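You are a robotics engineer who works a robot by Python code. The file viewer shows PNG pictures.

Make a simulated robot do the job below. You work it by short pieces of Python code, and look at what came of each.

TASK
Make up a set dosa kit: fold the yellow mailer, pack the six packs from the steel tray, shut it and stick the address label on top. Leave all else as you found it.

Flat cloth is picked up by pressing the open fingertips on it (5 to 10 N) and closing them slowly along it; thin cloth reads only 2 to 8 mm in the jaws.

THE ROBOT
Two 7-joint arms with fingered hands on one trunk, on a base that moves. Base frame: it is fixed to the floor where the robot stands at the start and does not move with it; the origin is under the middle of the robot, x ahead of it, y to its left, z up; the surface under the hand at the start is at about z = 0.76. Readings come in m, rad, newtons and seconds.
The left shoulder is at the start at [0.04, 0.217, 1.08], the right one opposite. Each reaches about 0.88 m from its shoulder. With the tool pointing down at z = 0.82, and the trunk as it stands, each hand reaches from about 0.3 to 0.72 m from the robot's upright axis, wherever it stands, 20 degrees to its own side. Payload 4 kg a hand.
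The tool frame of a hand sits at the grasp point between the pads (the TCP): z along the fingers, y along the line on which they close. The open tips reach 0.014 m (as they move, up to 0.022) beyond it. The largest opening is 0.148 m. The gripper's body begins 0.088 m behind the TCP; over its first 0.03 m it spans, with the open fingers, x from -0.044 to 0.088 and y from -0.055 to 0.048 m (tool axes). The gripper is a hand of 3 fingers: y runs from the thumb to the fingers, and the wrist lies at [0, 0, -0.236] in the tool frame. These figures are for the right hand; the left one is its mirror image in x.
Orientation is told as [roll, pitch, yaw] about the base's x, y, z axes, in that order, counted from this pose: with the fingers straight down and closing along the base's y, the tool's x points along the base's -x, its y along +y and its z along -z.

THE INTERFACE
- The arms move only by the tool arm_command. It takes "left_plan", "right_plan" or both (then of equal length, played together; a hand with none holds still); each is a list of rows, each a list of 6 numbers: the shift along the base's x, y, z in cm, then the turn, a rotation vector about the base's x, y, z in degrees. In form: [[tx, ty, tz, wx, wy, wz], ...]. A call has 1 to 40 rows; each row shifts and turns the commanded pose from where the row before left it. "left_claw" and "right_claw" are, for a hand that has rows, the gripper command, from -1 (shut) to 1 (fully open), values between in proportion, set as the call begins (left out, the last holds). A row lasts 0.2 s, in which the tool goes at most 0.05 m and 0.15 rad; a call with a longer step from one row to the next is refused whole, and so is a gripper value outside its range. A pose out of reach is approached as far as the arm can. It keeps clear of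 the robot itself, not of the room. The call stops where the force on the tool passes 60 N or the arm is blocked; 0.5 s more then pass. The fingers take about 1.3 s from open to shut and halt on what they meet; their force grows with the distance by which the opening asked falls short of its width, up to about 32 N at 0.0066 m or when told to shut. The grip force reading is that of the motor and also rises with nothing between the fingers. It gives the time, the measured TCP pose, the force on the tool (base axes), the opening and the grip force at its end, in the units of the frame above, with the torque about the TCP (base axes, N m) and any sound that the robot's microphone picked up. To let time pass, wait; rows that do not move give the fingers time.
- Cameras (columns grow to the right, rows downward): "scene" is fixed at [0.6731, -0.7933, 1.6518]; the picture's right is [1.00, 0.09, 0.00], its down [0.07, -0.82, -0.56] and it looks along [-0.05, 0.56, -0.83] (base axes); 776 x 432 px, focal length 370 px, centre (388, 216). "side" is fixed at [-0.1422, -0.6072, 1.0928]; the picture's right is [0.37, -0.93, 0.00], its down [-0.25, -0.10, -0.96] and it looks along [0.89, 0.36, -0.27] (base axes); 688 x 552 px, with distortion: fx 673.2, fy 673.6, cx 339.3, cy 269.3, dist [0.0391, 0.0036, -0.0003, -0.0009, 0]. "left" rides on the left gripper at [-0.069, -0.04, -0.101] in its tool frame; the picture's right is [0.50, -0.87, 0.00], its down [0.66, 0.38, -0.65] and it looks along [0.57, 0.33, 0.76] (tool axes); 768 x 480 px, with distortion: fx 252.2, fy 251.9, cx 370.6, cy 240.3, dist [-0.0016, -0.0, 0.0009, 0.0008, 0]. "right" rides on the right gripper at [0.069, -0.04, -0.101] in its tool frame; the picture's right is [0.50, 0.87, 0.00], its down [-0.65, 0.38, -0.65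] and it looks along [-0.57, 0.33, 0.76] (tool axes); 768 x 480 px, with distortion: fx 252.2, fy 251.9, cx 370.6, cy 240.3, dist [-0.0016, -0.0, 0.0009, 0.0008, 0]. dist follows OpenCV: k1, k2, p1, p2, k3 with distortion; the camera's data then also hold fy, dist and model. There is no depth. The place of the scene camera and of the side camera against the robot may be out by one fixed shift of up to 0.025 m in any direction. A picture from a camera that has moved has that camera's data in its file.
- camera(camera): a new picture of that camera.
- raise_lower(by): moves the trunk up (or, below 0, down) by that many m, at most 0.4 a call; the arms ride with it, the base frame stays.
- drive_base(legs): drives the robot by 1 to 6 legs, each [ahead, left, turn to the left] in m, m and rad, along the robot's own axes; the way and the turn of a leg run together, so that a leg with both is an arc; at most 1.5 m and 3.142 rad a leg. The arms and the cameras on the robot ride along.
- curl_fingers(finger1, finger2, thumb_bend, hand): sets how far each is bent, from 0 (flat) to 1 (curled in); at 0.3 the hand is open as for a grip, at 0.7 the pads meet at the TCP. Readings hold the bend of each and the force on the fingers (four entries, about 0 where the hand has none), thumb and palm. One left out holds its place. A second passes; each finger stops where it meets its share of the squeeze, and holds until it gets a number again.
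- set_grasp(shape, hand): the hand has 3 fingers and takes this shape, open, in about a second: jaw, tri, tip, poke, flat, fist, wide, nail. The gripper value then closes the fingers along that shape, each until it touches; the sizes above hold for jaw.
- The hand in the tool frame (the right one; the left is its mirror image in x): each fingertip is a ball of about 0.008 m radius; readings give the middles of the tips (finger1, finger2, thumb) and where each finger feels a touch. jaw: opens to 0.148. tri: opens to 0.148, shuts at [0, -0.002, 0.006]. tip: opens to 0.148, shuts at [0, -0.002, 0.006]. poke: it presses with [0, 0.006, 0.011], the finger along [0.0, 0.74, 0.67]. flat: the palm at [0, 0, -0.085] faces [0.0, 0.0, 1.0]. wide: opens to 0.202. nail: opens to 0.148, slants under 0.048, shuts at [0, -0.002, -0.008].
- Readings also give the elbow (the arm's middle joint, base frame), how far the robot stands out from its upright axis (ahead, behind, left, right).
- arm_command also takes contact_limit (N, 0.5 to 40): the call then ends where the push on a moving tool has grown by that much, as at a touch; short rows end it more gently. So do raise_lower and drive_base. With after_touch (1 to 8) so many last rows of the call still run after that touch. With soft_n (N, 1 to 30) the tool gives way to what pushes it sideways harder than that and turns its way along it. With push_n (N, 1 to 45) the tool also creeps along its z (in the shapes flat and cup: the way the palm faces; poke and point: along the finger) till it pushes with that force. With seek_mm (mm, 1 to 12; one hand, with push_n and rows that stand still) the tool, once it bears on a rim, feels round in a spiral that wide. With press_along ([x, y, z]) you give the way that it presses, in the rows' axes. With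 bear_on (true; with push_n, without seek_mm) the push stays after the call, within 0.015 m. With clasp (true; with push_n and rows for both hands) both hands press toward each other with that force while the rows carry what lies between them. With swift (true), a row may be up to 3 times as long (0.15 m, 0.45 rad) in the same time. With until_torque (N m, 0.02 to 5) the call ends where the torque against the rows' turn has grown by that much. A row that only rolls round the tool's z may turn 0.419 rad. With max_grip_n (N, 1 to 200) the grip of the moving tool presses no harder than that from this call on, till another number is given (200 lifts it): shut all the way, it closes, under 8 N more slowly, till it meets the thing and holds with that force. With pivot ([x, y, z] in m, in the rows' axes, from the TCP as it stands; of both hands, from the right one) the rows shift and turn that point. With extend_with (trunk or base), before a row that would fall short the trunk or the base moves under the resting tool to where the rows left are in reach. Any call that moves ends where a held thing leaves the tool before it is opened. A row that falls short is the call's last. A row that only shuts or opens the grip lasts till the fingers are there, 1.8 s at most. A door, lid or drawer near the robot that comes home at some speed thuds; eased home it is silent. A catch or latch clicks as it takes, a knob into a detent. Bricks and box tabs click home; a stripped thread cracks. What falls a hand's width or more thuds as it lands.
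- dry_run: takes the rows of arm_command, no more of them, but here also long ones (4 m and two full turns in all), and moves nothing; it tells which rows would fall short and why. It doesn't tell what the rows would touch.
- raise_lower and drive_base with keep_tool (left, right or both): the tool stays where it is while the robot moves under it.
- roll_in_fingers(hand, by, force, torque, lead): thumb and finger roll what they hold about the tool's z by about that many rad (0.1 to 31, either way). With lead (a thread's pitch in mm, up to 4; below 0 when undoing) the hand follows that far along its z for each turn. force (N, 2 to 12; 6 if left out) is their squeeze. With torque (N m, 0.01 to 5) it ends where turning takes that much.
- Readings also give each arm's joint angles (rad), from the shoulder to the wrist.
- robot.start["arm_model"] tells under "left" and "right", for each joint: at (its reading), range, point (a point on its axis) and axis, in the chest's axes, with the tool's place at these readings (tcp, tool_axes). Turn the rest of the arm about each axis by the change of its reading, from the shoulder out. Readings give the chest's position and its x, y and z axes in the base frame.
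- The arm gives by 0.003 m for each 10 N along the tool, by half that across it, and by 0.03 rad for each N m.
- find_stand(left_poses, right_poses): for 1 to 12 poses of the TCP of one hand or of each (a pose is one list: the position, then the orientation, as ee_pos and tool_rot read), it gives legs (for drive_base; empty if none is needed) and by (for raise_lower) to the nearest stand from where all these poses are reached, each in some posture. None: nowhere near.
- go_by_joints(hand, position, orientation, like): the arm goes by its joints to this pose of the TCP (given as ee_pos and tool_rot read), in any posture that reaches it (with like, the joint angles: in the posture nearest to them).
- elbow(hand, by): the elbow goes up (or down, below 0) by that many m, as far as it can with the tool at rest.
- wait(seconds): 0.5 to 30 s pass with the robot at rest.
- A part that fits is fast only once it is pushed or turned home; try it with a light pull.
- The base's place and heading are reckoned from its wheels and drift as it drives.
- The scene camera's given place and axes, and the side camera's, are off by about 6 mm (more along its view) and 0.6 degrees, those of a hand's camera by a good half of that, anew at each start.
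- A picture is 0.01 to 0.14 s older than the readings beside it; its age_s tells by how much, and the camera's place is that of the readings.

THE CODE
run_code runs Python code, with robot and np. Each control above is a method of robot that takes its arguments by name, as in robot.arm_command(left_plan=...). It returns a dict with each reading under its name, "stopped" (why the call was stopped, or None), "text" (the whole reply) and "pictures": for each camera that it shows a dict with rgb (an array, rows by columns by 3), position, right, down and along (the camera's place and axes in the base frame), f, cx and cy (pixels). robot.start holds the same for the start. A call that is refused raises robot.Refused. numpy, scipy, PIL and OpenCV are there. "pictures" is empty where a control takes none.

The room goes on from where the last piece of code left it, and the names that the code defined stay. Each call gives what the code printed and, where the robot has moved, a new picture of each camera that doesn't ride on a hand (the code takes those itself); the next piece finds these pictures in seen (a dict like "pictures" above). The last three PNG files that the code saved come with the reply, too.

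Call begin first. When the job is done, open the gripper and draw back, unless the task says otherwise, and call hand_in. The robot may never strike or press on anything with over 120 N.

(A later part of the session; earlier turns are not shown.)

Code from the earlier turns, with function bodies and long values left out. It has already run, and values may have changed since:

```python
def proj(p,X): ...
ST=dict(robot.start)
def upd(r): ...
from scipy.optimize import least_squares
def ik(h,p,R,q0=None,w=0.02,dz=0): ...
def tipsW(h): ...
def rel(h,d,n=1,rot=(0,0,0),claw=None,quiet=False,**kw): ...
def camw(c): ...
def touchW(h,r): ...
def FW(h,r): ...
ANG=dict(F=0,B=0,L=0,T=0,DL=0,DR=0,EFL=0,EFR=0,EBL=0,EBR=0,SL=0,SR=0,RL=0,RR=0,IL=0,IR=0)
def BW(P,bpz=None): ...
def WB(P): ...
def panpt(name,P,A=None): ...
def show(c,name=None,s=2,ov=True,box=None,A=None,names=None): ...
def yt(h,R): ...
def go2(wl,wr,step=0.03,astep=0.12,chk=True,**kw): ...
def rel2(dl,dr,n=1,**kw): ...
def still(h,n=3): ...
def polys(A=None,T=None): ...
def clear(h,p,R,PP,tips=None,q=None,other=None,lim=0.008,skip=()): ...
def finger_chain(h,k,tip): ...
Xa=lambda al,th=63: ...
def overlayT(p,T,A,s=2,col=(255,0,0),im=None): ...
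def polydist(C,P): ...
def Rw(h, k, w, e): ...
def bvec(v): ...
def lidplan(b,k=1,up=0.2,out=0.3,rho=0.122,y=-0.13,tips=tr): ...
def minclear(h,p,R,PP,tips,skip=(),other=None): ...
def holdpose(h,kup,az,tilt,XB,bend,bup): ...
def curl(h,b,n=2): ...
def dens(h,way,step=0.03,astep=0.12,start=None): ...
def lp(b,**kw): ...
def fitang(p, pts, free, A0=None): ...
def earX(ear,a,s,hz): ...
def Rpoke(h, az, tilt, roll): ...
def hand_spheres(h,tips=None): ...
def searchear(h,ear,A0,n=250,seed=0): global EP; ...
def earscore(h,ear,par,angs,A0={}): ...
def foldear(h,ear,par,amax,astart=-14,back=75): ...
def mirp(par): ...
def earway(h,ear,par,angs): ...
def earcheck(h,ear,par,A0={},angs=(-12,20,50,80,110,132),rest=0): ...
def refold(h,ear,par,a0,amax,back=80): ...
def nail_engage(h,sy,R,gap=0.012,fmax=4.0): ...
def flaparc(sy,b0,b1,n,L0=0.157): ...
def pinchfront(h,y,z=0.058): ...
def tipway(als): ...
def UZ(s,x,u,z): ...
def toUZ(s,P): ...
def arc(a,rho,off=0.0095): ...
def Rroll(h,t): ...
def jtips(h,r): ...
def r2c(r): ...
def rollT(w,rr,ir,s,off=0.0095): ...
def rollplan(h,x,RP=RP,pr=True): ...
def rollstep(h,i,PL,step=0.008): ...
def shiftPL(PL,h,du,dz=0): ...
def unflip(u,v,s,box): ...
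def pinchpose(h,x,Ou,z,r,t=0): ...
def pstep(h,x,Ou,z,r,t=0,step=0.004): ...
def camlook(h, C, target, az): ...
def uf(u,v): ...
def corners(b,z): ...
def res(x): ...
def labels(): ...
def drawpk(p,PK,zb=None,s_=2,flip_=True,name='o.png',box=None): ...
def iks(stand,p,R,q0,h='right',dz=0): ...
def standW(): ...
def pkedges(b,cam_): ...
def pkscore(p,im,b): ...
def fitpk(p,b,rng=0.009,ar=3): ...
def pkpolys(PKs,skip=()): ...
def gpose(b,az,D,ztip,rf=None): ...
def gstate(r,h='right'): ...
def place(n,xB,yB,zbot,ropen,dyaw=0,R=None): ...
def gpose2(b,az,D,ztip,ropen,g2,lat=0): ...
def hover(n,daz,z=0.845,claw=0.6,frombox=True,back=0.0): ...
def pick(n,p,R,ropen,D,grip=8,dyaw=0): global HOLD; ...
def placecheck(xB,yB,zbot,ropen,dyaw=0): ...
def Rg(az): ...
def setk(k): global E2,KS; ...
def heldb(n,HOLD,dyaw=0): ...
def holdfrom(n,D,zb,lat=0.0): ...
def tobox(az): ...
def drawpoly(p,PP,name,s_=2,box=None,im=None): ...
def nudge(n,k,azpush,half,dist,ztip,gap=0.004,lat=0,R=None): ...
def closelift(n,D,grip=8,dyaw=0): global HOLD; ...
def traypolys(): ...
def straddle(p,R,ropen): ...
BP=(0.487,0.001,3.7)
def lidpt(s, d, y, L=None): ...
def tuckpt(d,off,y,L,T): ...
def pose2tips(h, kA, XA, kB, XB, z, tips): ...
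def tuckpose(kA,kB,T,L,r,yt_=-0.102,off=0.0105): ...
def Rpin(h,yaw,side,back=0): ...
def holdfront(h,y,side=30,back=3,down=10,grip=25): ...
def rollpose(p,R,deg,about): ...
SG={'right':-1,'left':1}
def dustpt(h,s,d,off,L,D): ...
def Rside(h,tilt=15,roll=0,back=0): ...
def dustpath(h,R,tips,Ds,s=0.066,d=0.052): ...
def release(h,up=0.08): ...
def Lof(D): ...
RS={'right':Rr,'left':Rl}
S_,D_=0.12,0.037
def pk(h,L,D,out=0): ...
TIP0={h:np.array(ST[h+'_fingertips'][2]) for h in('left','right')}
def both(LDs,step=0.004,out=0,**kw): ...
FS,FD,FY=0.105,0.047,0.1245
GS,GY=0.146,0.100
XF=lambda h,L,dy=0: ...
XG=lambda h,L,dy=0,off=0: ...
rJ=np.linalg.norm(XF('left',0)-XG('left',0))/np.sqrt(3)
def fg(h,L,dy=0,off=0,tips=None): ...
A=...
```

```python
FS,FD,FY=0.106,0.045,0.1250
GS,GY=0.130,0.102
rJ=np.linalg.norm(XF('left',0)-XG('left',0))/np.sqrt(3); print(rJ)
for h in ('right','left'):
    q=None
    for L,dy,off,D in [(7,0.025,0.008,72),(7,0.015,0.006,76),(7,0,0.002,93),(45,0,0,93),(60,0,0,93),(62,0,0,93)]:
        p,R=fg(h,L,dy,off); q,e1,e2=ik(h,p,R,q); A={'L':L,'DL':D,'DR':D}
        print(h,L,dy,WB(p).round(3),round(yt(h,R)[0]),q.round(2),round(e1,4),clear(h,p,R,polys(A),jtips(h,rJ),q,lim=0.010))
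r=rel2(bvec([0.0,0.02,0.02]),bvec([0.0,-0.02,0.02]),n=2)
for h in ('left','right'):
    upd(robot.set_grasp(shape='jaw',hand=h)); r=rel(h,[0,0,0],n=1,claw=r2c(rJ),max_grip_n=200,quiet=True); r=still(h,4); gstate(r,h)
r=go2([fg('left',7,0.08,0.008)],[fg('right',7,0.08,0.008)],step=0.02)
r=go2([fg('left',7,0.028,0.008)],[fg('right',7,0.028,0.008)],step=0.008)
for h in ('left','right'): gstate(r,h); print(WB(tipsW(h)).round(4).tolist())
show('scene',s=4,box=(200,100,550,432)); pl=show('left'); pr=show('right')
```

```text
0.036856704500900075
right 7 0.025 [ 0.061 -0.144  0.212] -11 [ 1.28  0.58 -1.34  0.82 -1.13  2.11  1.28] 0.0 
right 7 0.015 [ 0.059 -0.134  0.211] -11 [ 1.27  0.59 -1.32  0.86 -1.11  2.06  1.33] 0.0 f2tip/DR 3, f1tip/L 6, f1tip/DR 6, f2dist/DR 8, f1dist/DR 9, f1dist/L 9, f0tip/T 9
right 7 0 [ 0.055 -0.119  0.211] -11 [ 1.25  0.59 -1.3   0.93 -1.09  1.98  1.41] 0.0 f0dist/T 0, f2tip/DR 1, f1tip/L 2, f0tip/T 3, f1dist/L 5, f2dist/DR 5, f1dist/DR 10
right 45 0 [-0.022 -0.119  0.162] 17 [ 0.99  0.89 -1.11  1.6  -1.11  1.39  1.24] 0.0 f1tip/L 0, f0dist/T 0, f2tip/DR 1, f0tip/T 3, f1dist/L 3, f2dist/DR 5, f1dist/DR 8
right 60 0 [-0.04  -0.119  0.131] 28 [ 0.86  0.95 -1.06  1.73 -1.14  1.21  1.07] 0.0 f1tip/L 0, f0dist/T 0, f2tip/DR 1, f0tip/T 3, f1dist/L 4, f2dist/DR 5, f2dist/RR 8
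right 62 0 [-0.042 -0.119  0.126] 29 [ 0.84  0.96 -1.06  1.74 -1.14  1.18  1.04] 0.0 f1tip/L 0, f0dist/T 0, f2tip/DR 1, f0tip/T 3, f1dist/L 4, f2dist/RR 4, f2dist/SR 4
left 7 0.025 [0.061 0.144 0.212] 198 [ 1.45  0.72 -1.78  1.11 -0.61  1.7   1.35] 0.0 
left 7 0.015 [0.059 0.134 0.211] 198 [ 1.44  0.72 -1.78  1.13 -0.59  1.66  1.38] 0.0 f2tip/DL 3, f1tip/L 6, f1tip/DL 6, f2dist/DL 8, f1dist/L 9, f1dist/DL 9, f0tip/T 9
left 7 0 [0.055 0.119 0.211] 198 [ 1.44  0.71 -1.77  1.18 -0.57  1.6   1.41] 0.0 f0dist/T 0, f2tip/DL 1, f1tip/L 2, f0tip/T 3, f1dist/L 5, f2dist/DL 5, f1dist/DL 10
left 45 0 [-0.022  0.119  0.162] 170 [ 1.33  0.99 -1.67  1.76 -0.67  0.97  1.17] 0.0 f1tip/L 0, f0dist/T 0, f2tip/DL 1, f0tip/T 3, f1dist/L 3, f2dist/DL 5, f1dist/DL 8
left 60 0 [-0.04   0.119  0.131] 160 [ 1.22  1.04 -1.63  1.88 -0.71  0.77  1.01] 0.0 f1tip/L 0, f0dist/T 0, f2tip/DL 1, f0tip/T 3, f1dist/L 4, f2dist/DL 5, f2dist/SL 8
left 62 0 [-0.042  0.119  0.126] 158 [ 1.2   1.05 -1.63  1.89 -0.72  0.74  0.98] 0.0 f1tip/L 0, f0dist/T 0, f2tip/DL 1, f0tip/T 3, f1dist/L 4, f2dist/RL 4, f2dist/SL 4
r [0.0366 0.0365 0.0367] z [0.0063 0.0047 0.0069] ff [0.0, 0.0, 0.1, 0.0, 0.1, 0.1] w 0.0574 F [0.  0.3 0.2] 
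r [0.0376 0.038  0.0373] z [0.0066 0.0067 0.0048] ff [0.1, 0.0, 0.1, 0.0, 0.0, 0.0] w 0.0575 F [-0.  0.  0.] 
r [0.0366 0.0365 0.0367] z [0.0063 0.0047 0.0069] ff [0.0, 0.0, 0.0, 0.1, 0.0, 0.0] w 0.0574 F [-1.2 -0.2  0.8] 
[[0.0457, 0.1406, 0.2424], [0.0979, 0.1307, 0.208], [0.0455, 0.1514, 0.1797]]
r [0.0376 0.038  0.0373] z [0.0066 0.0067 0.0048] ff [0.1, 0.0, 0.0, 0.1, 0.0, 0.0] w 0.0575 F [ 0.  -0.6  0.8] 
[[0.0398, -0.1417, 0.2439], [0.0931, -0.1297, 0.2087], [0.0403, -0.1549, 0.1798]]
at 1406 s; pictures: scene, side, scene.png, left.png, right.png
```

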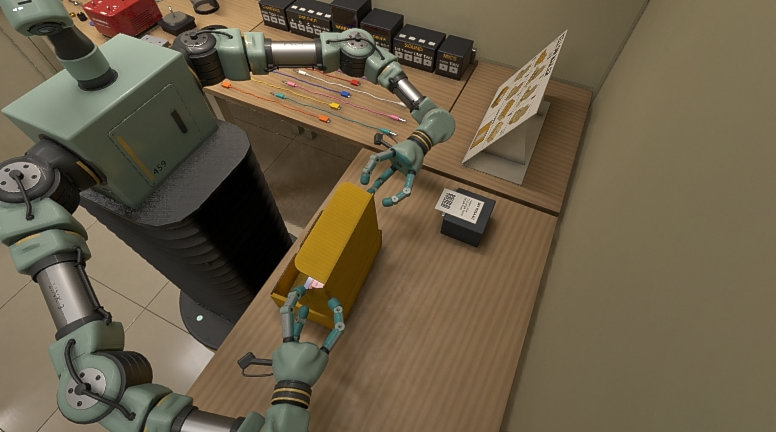

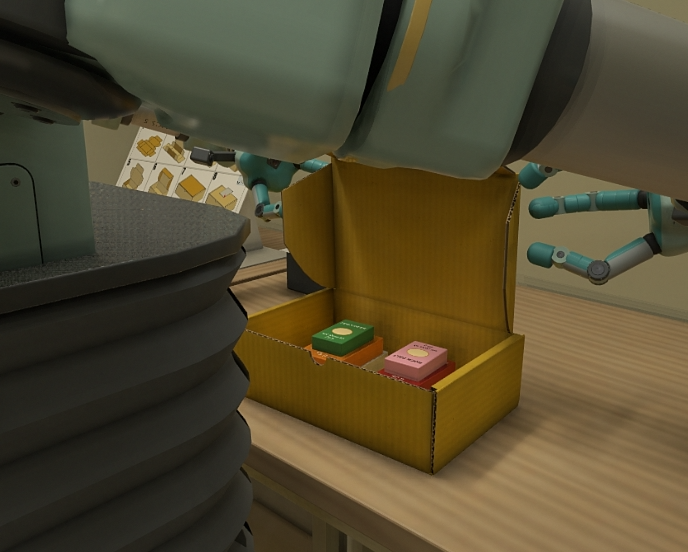

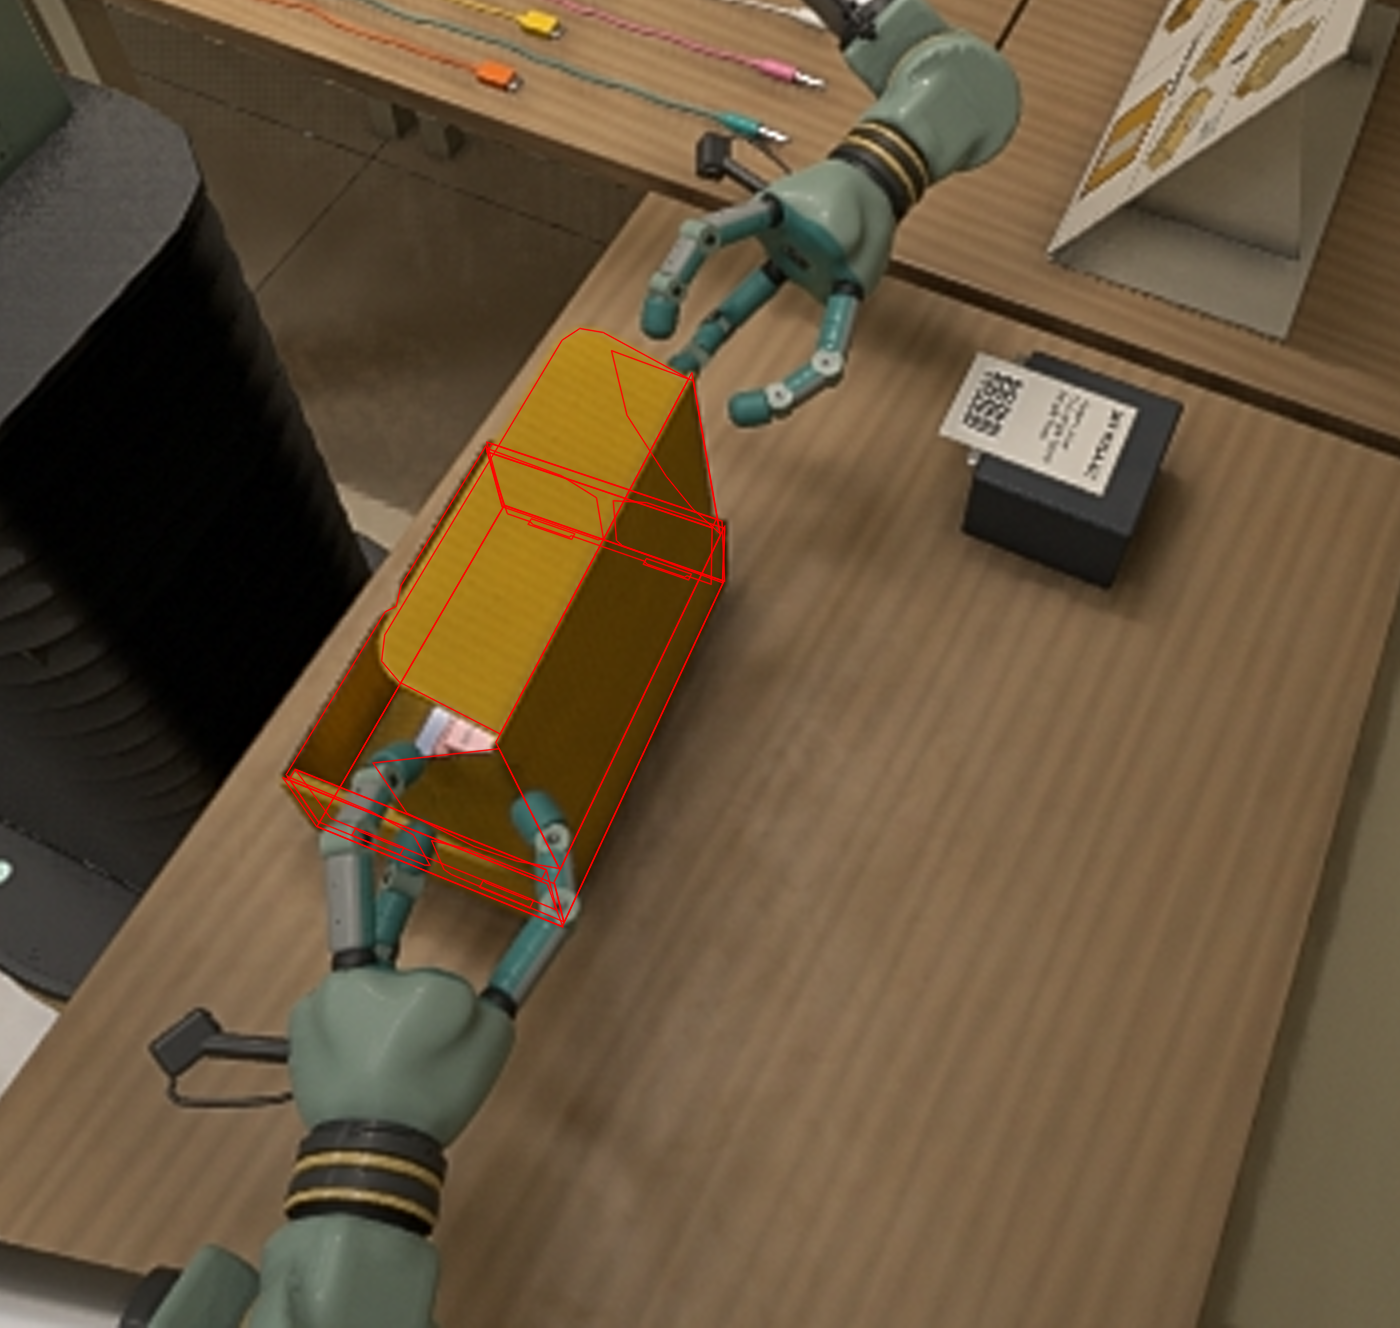

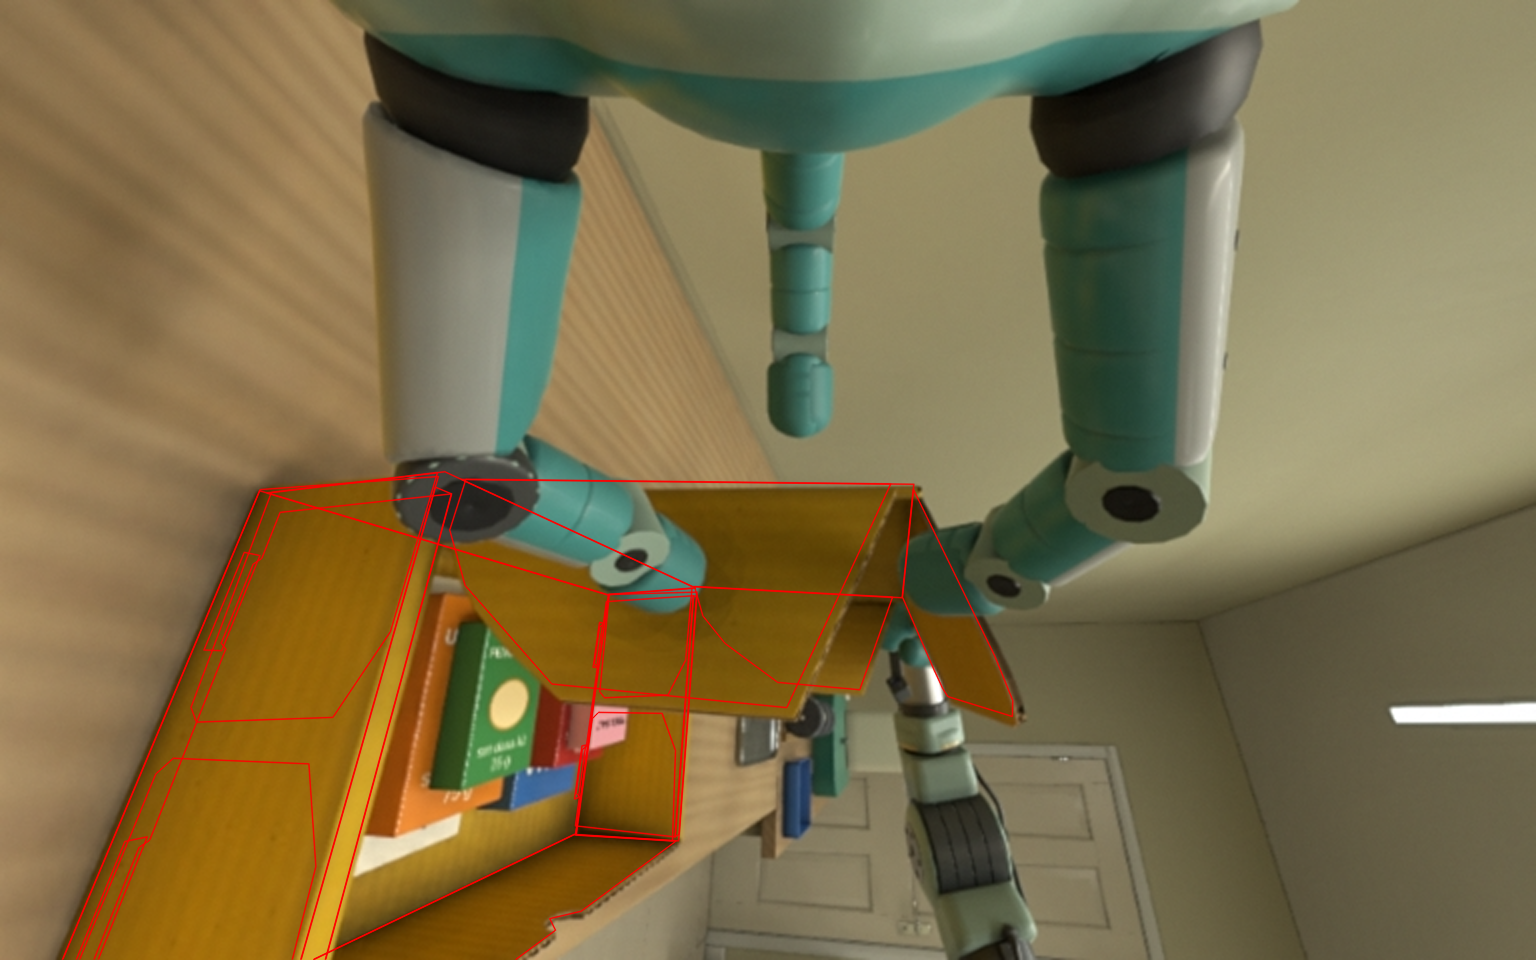

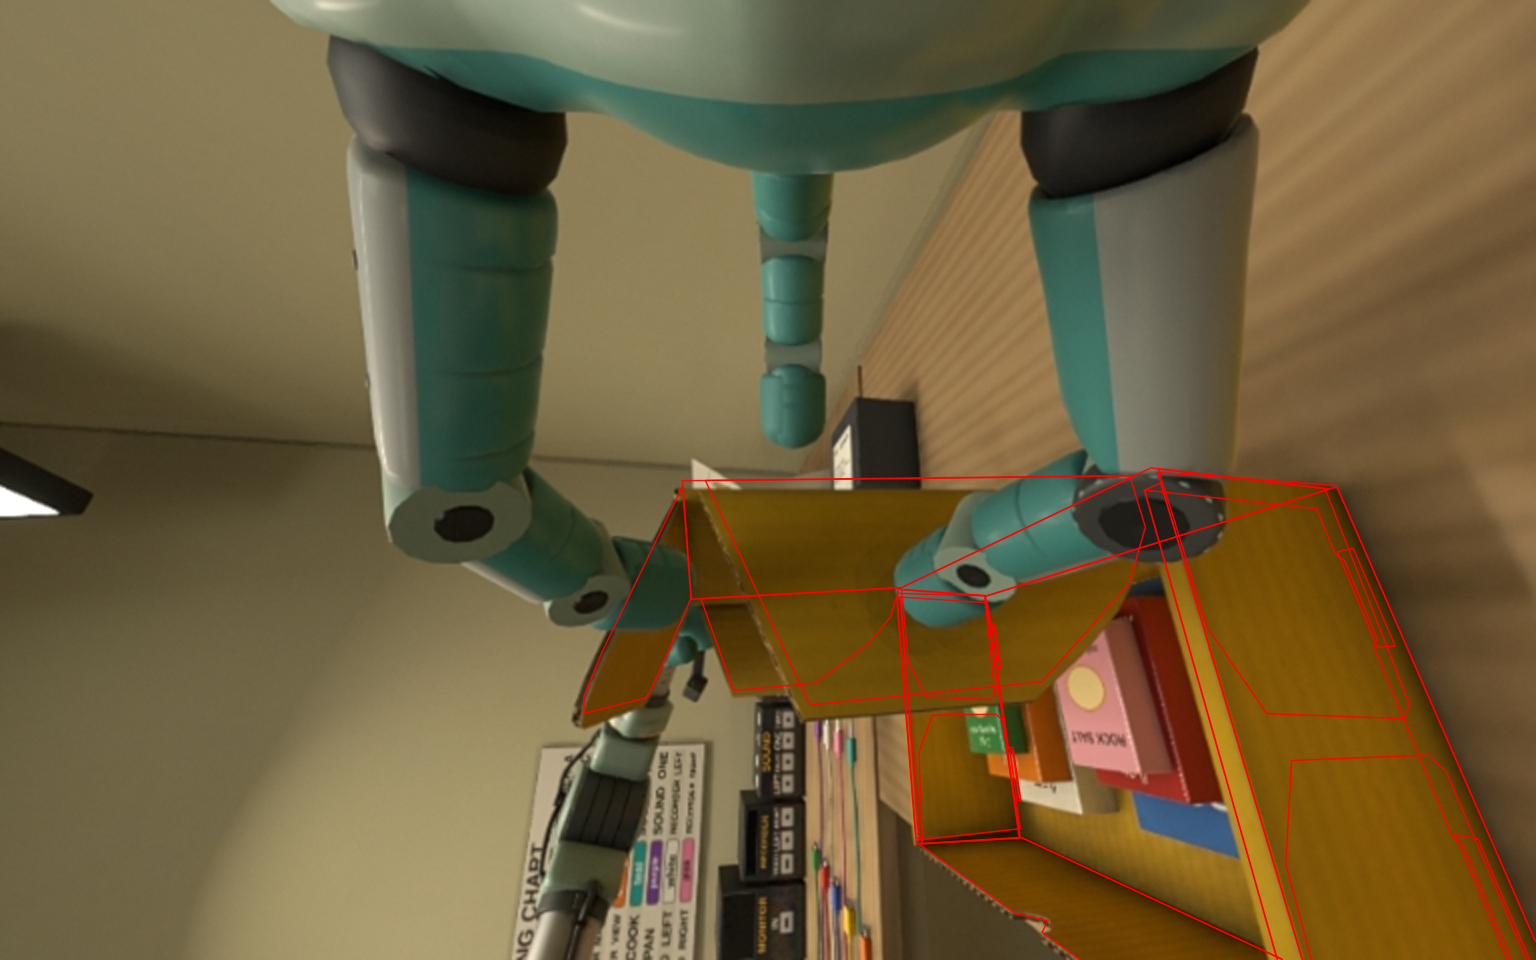

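```python
FS,GS=0.102,0.126
def both(Ls,dy=0,off=0,step=0.004,**kw):
    r=go2([fg('left',L,dy,off) for L in Ls],[fg('right',L,dy,off) for L in Ls],step=step,astep=0.04,**kw)
    r=rel2([0,0,0],[0,0,0],n=2)
    for h in('left','right'):
        t=touchW(h,r); f=r[h+'_finger forces']; T=WB(tipsW(h)); print(Ls[-1],h,'Ftip',T[2].round(4),'G',T[1].round(4),'F',FW(h,r).round(1),'ff',f[:2]+f[4:5],None if t is None else [None if a is None else WB(a).round(3).tolist() for a in t])
    return r
both([8],0.014,0.006); both([9],0,0.002); both([14,20]); both([25,30])
A={'L':30,'DL':93,'DR':93}
show('side',A=A); pl=show('left',A=A); pr=show('right',A=A)
```

```text
8 left Ftip [0.0377 0.1409 0.1761] G [0.0889 0.1186 0.2054] F [0.  0.3 0.1] ff [0.1, 0.0, 0.1] None
8 right Ftip [ 0.04   -0.1402  0.1751] G [ 0.0923 -0.1149  0.2049] F [-0.2  0.2  0.2] ff [0.0, 0.0, 0.0] None
9 left Ftip [0.0323 0.1244 0.1722] G [0.0842 0.1029 0.2018] F [0.4 1.1 0.5] ff [0.0, 0.0, 1.1] [None, None, [0.032, 0.116, 0.165]]
9 right Ftip [ 0.0348 -0.1269  0.1715] G [ 0.0866 -0.1015  0.202 ] F [ 0.1 -1.3  0.6] ff [0.1, 0.1, 1.3] [None, None, [0.034, -0.118, 0.165]]
20 left Ftip [0.0149 0.1229 0.1666] G [0.0543 0.1017 0.2018] F [1.  1.  0.7] ff [0.0, 1.0, 1.2] [None, [0.048, 0.102, 0.2], [0.016, 0.114, 0.16]]
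20 right Ftip [ 0.0112 -0.1234  0.164 ] G [ 0.0541 -0.1008  0.2028] F [ 0.6 -0.7 -0.2] ff [0.0, 0.6, 0.9] [None, [0.047, -0.1, 0.2], [0.013, -0.115, 0.158]]
30 left Ftip [-0.0009  0.1294  0.1504] G [0.0342 0.105  0.1928] F [1.9 1.3 1.8] ff [0.0, 2.0, 0.8] [None, [0.028, 0.106, 0.19], [0.002, 0.12, 0.144]]
30 right Ftip [-0.0011 -0.1261  0.1463] G [ 0.0365 -0.1033  0.1927] F [-0.1 -1.5 -0.3] ff [0.0, 0.0, 0.9] [None, None, [0.002, -0.118, 0.14]]
at 1416 s; pictures: scene, side, side.png, left.png, right.png
```

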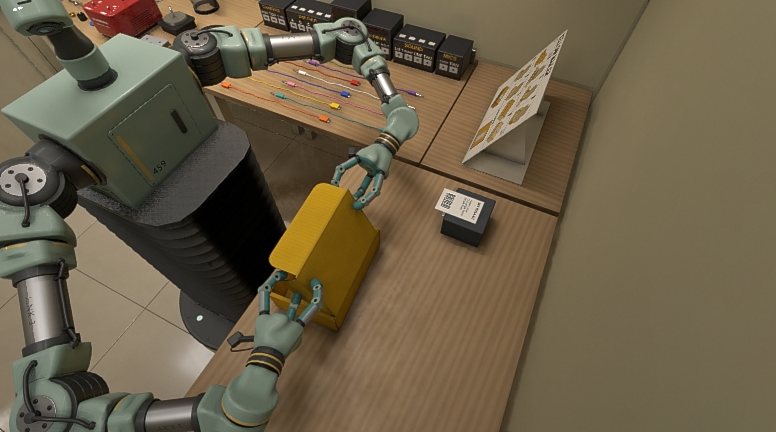

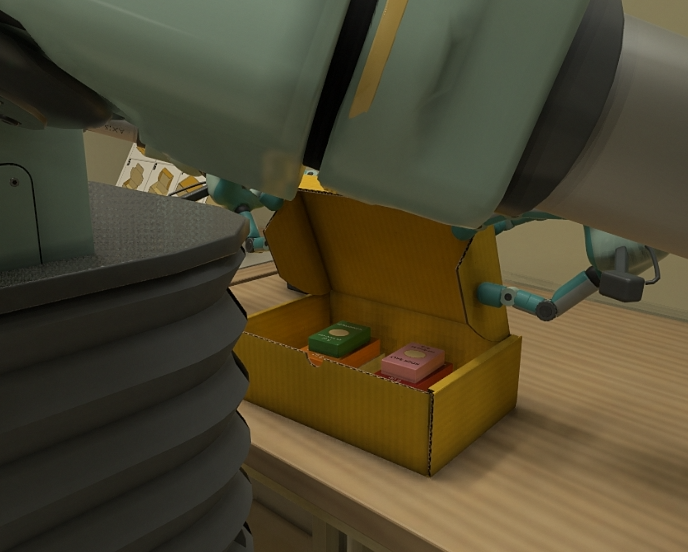

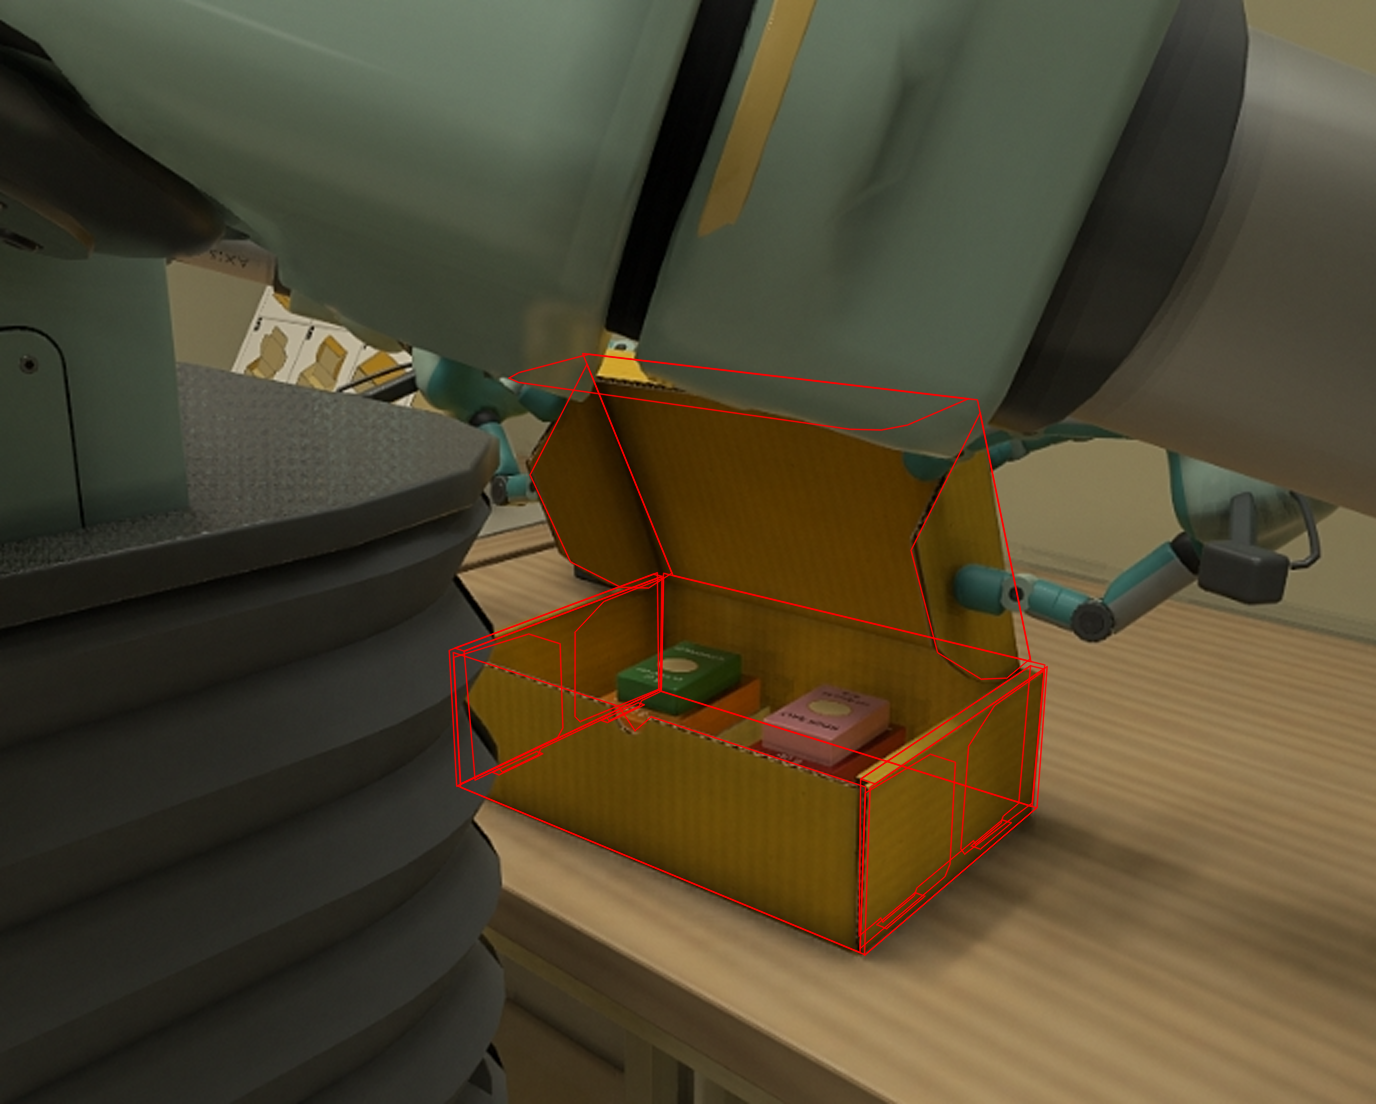

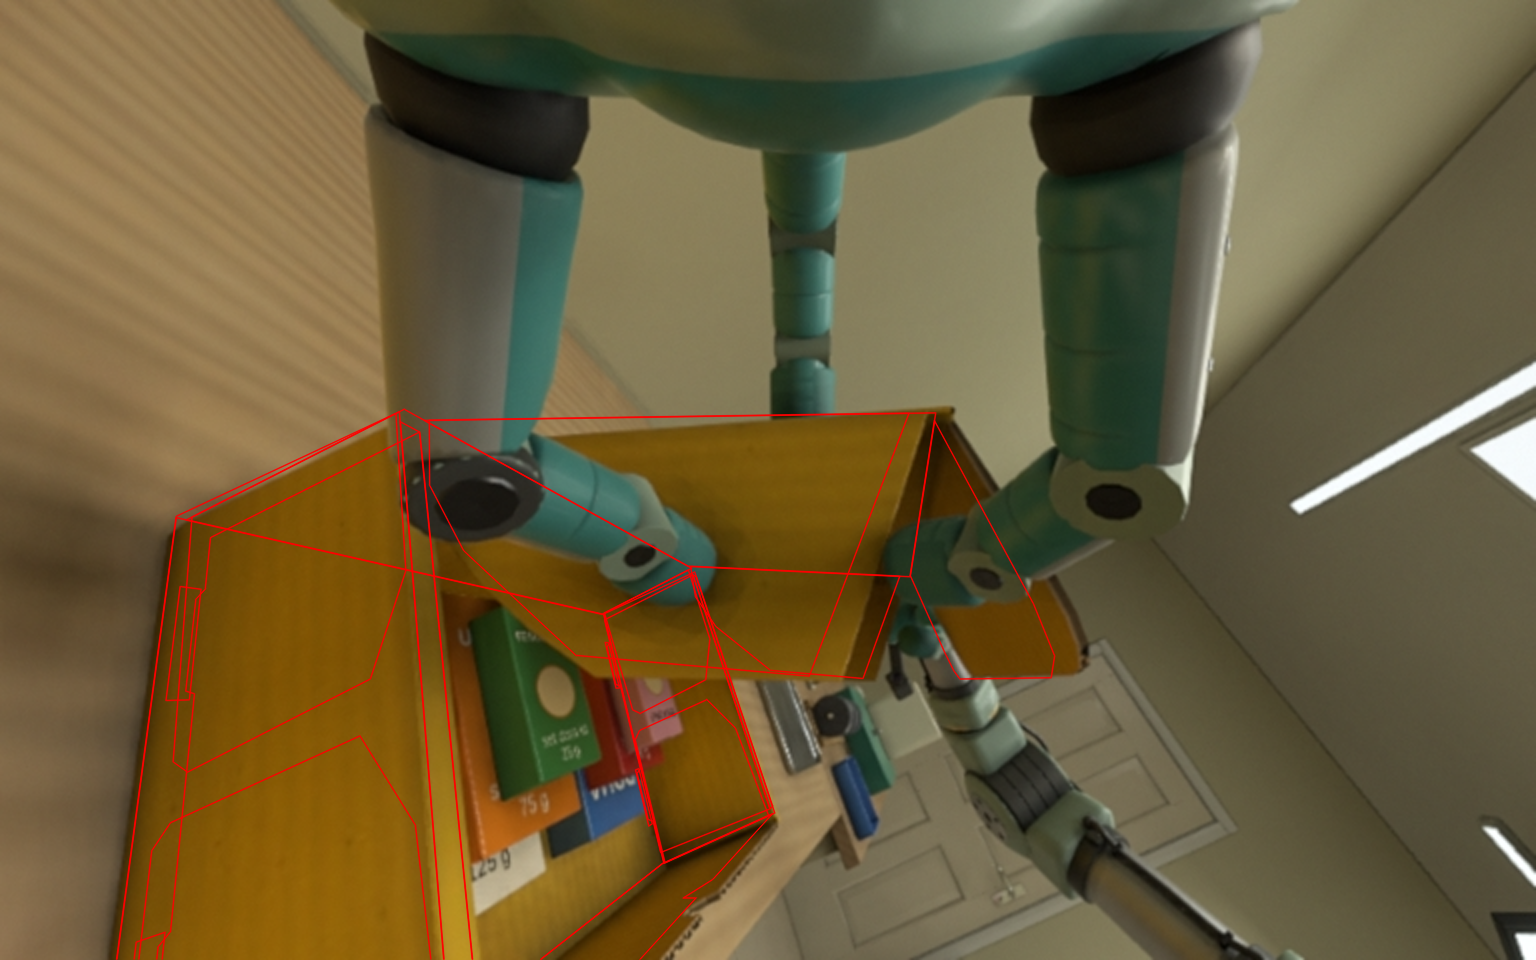

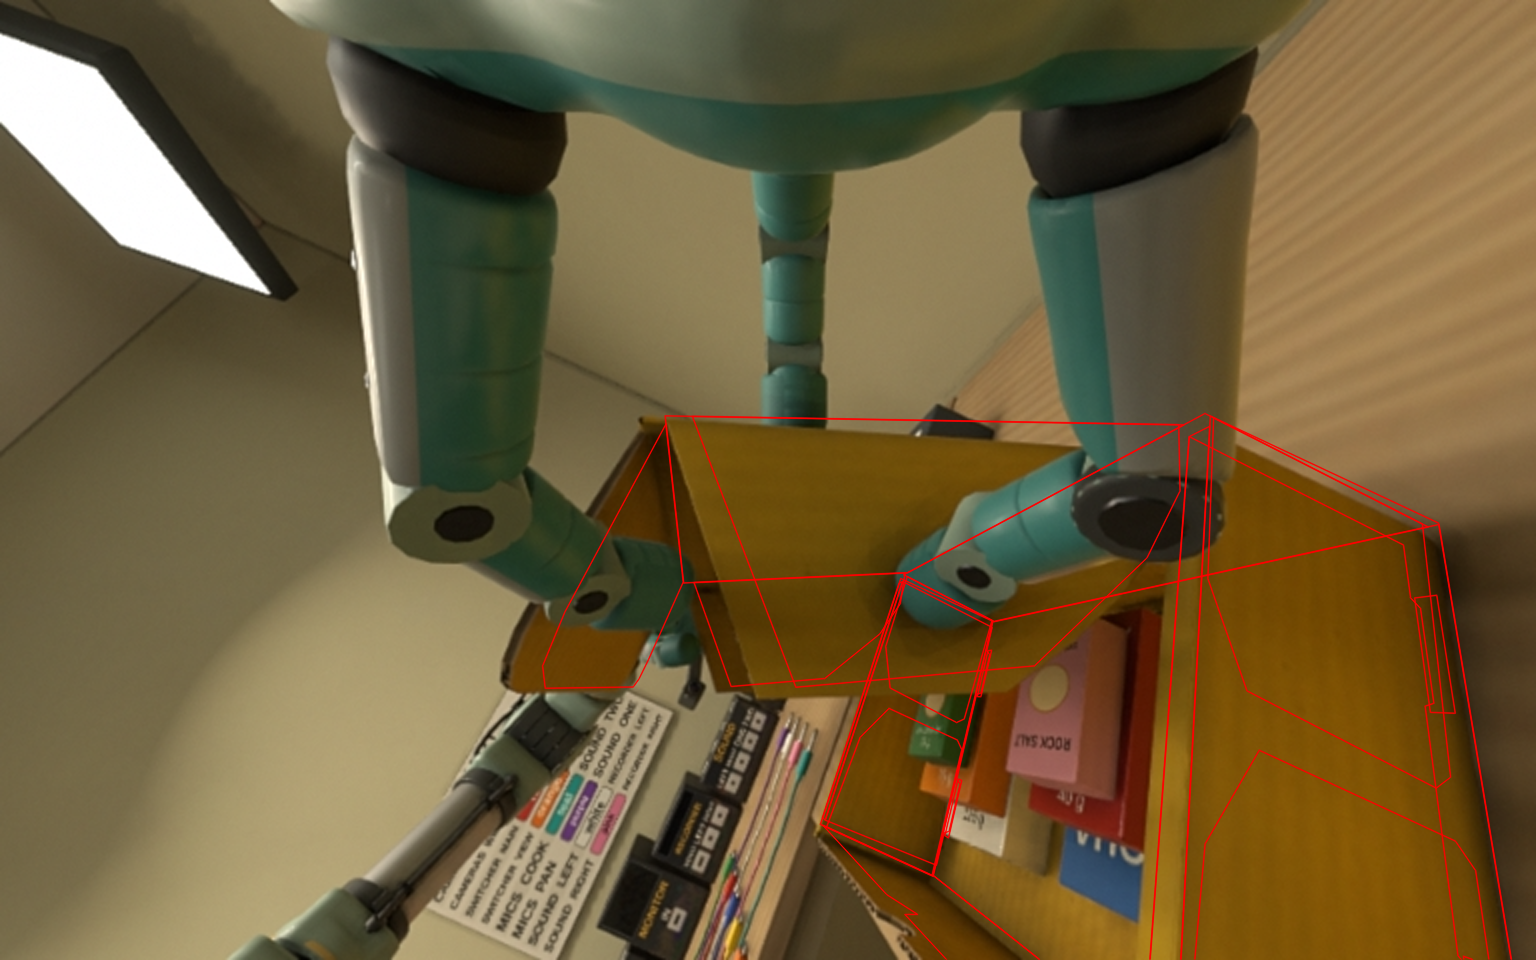

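```python
show(pl,name='a.png',s=5,ov=False,box=(420,110,640,290)); show(pr,name='b.png',s=5,ov=False,box=(100,110,330,290))
psd=camw('side'); show(psd,name='c.png',s=4,ov=False,box=(220,180,560,420))
def fitbox(pts,free,A0=None,bp0=None):
    A0=dict(ANG if A0 is None else {**ANG,**A0}); b0=BP if bp0 is None else bp0
    def f(x):
        A={**A0,**dict(zip(free,x[3:]))}
        return np.concatenate([proj(t[3],BW(panpt(t[0],[t[1]],A) if t[0] else [t[1]],x[:3]))[0]-t[2] for t in pts])
    s=least_squares(f,list(b0)+[A0[k] for k in free],x_scale=[0.01,0.01,1]+[1]*len(free)); print(s.x.round(4),s.fun.round(1)); return tuple(s.x[:3]),dict(zip(free,s.x[3:]))
pts=[(None,(0.0845,0.1275,0),uf(168,535),pl),(None,(-0.0845,-0.122,0.078),uf(775,822),pl),(None,(0.0845,-0.1275,0),uf(1440,545),pr),(None,(-0.0845,0.122,0.078),uf(817,838),pr),
 ('L',(0.326,0.1175),uf(953,408),pl),('L',(0.326,-0.1175),uf(640,420),pr),('DL',(0.296,0.186),uf(845,679),pl),('DR',(0.296,-0.186),uf(757,697),pr),('DL',(0.234,0.186),uf(602,677),pl),('DR',(0.234,-0.186),uf(1010,691),pr)]
fitbox(pts,['L','DL','DR'],{'L':26,'DL':90,'DR':90})
```

```text
[ 0.4778  0.0015  3.4943 27.0949 95.8951 92.7363] [-0.4 -2.9 -1.1 -4.7  0.3 -3.7  0.2 -1.2  1.3 -0.1 -4.1  1.2  2.4 -1.  -2.5 -0.2 -0.3  2.2  0.5  1.4]
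at 1416 s; pictures: a.png, b.png, c.png
```

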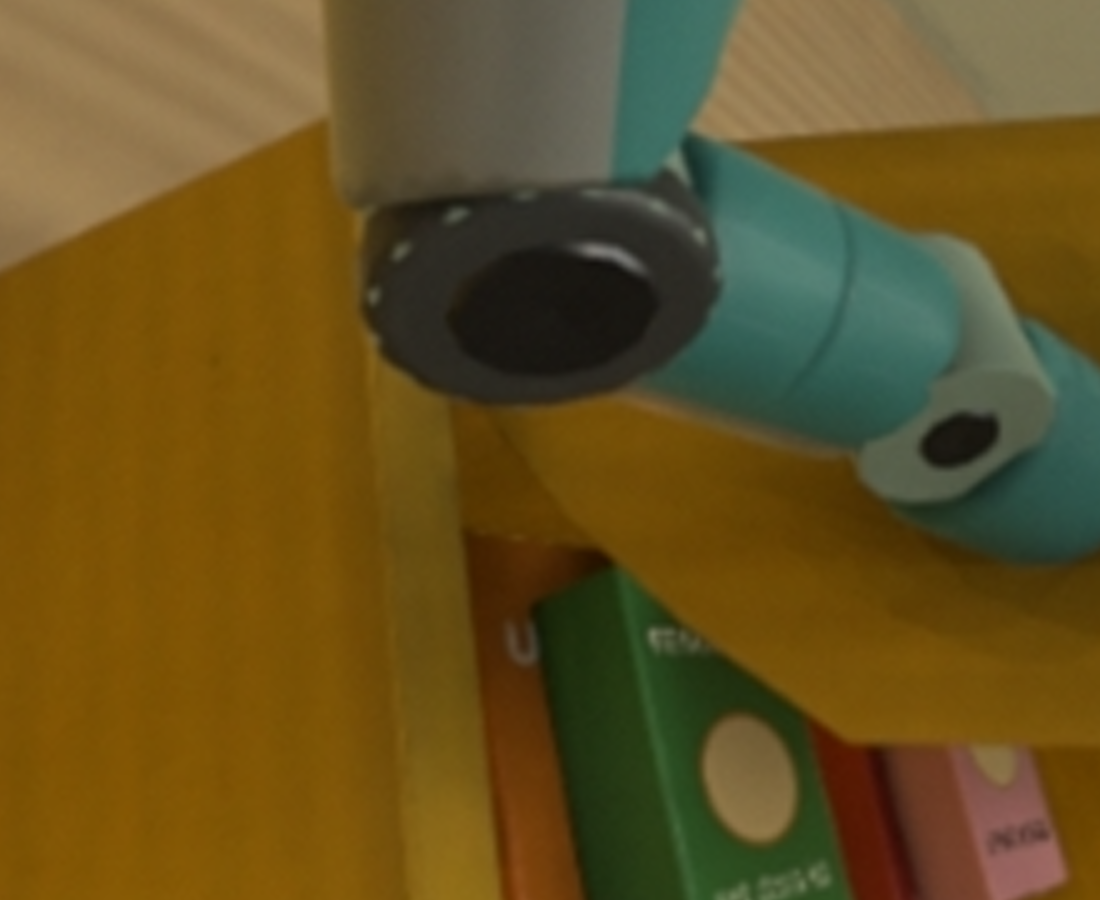

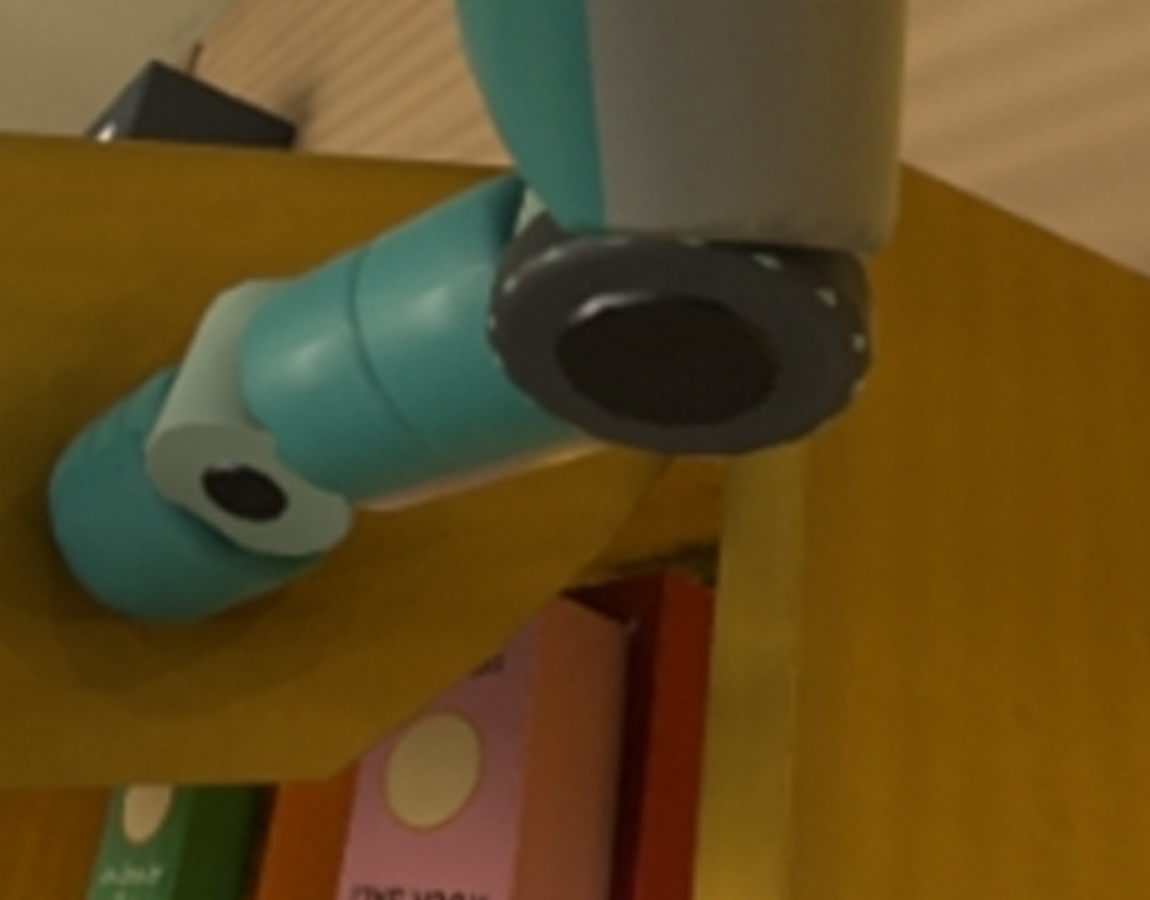

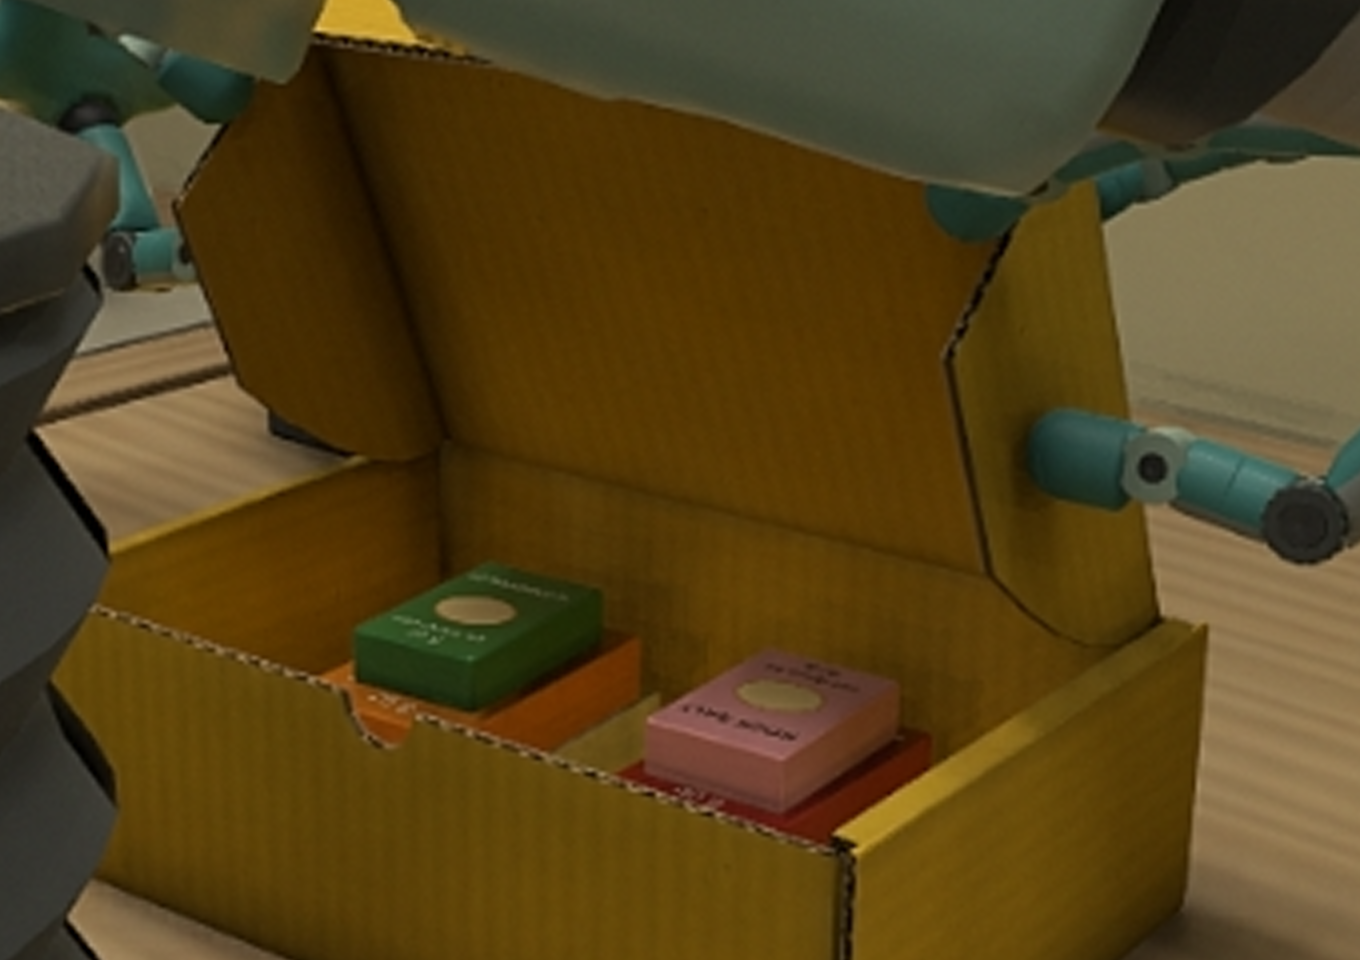

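```python
BP=(0.480,0.0015,3.5)
both([29],-0.002); 
FS,GS=0.101,0.125
both([33,37],-0.002); both([41,45],-0.002)
A={'L':45,'DL':95,'DR':95}
psd=show('side',A=A,s=3,box=(200,150,660,500)); pl=show('left',A=A); pr=show('right',A=A)
```

```text
29 left Ftip [0.0018 0.1213 0.1508] G [0.0375 0.1002 0.1927] F [1.4 2.4 0.9] ff [0.0, 1.5, 1.3] [None, [0.032, 0.1, 0.19], [0.004, 0.113, 0.144]]
29 right Ftip [ 0.0031 -0.1209  0.1493] G [ 0.0413 -0.0994  0.1949] F [ 0.7 -1.8  0.1] ff [0.0, 0.1, 1.6] [None, None, [0.006, -0.114, 0.143]]
37 left Ftip [-0.0086  0.1217  0.1379] G [0.0204 0.1002 0.1851] F [0.1 2.  1.4] ff [0.0, 1.3, 1.1] [None, [0.015, 0.101, 0.181], [-0.006, 0.115, 0.131]]
37 right Ftip [-0.0077 -0.1237  0.1347] G [ 0.0235 -0.1001  0.1854] F [ 0.7 -0.8  0.3] ff [0.0, 1.1, 1.5] [None, [0.016, -0.1, 0.182], [-0.005, -0.116, 0.13]]
45 left Ftip [-0.0153  0.1217  0.1265] G [0.0069 0.1003 0.1772] F [-0.5  1.1  0.6] ff [0.5, 0.7, 1.2] [[-0.044, 0.112, 0.167], [0.001, 0.101, 0.172], [-0.011, 0.114, 0.121]]
45 right Ftip [-0.0142 -0.1218  0.1211] G [ 0.01   -0.099   0.1768] F [ 0.6 -1.2  2. ] ff [0.0, 1.2, 1.1] [None, [0.006, -0.099, 0.171], [-0.01, -0.114, 0.117]]
at 1423 s; pictures: scene, side, side.png, left.png, right.png
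```

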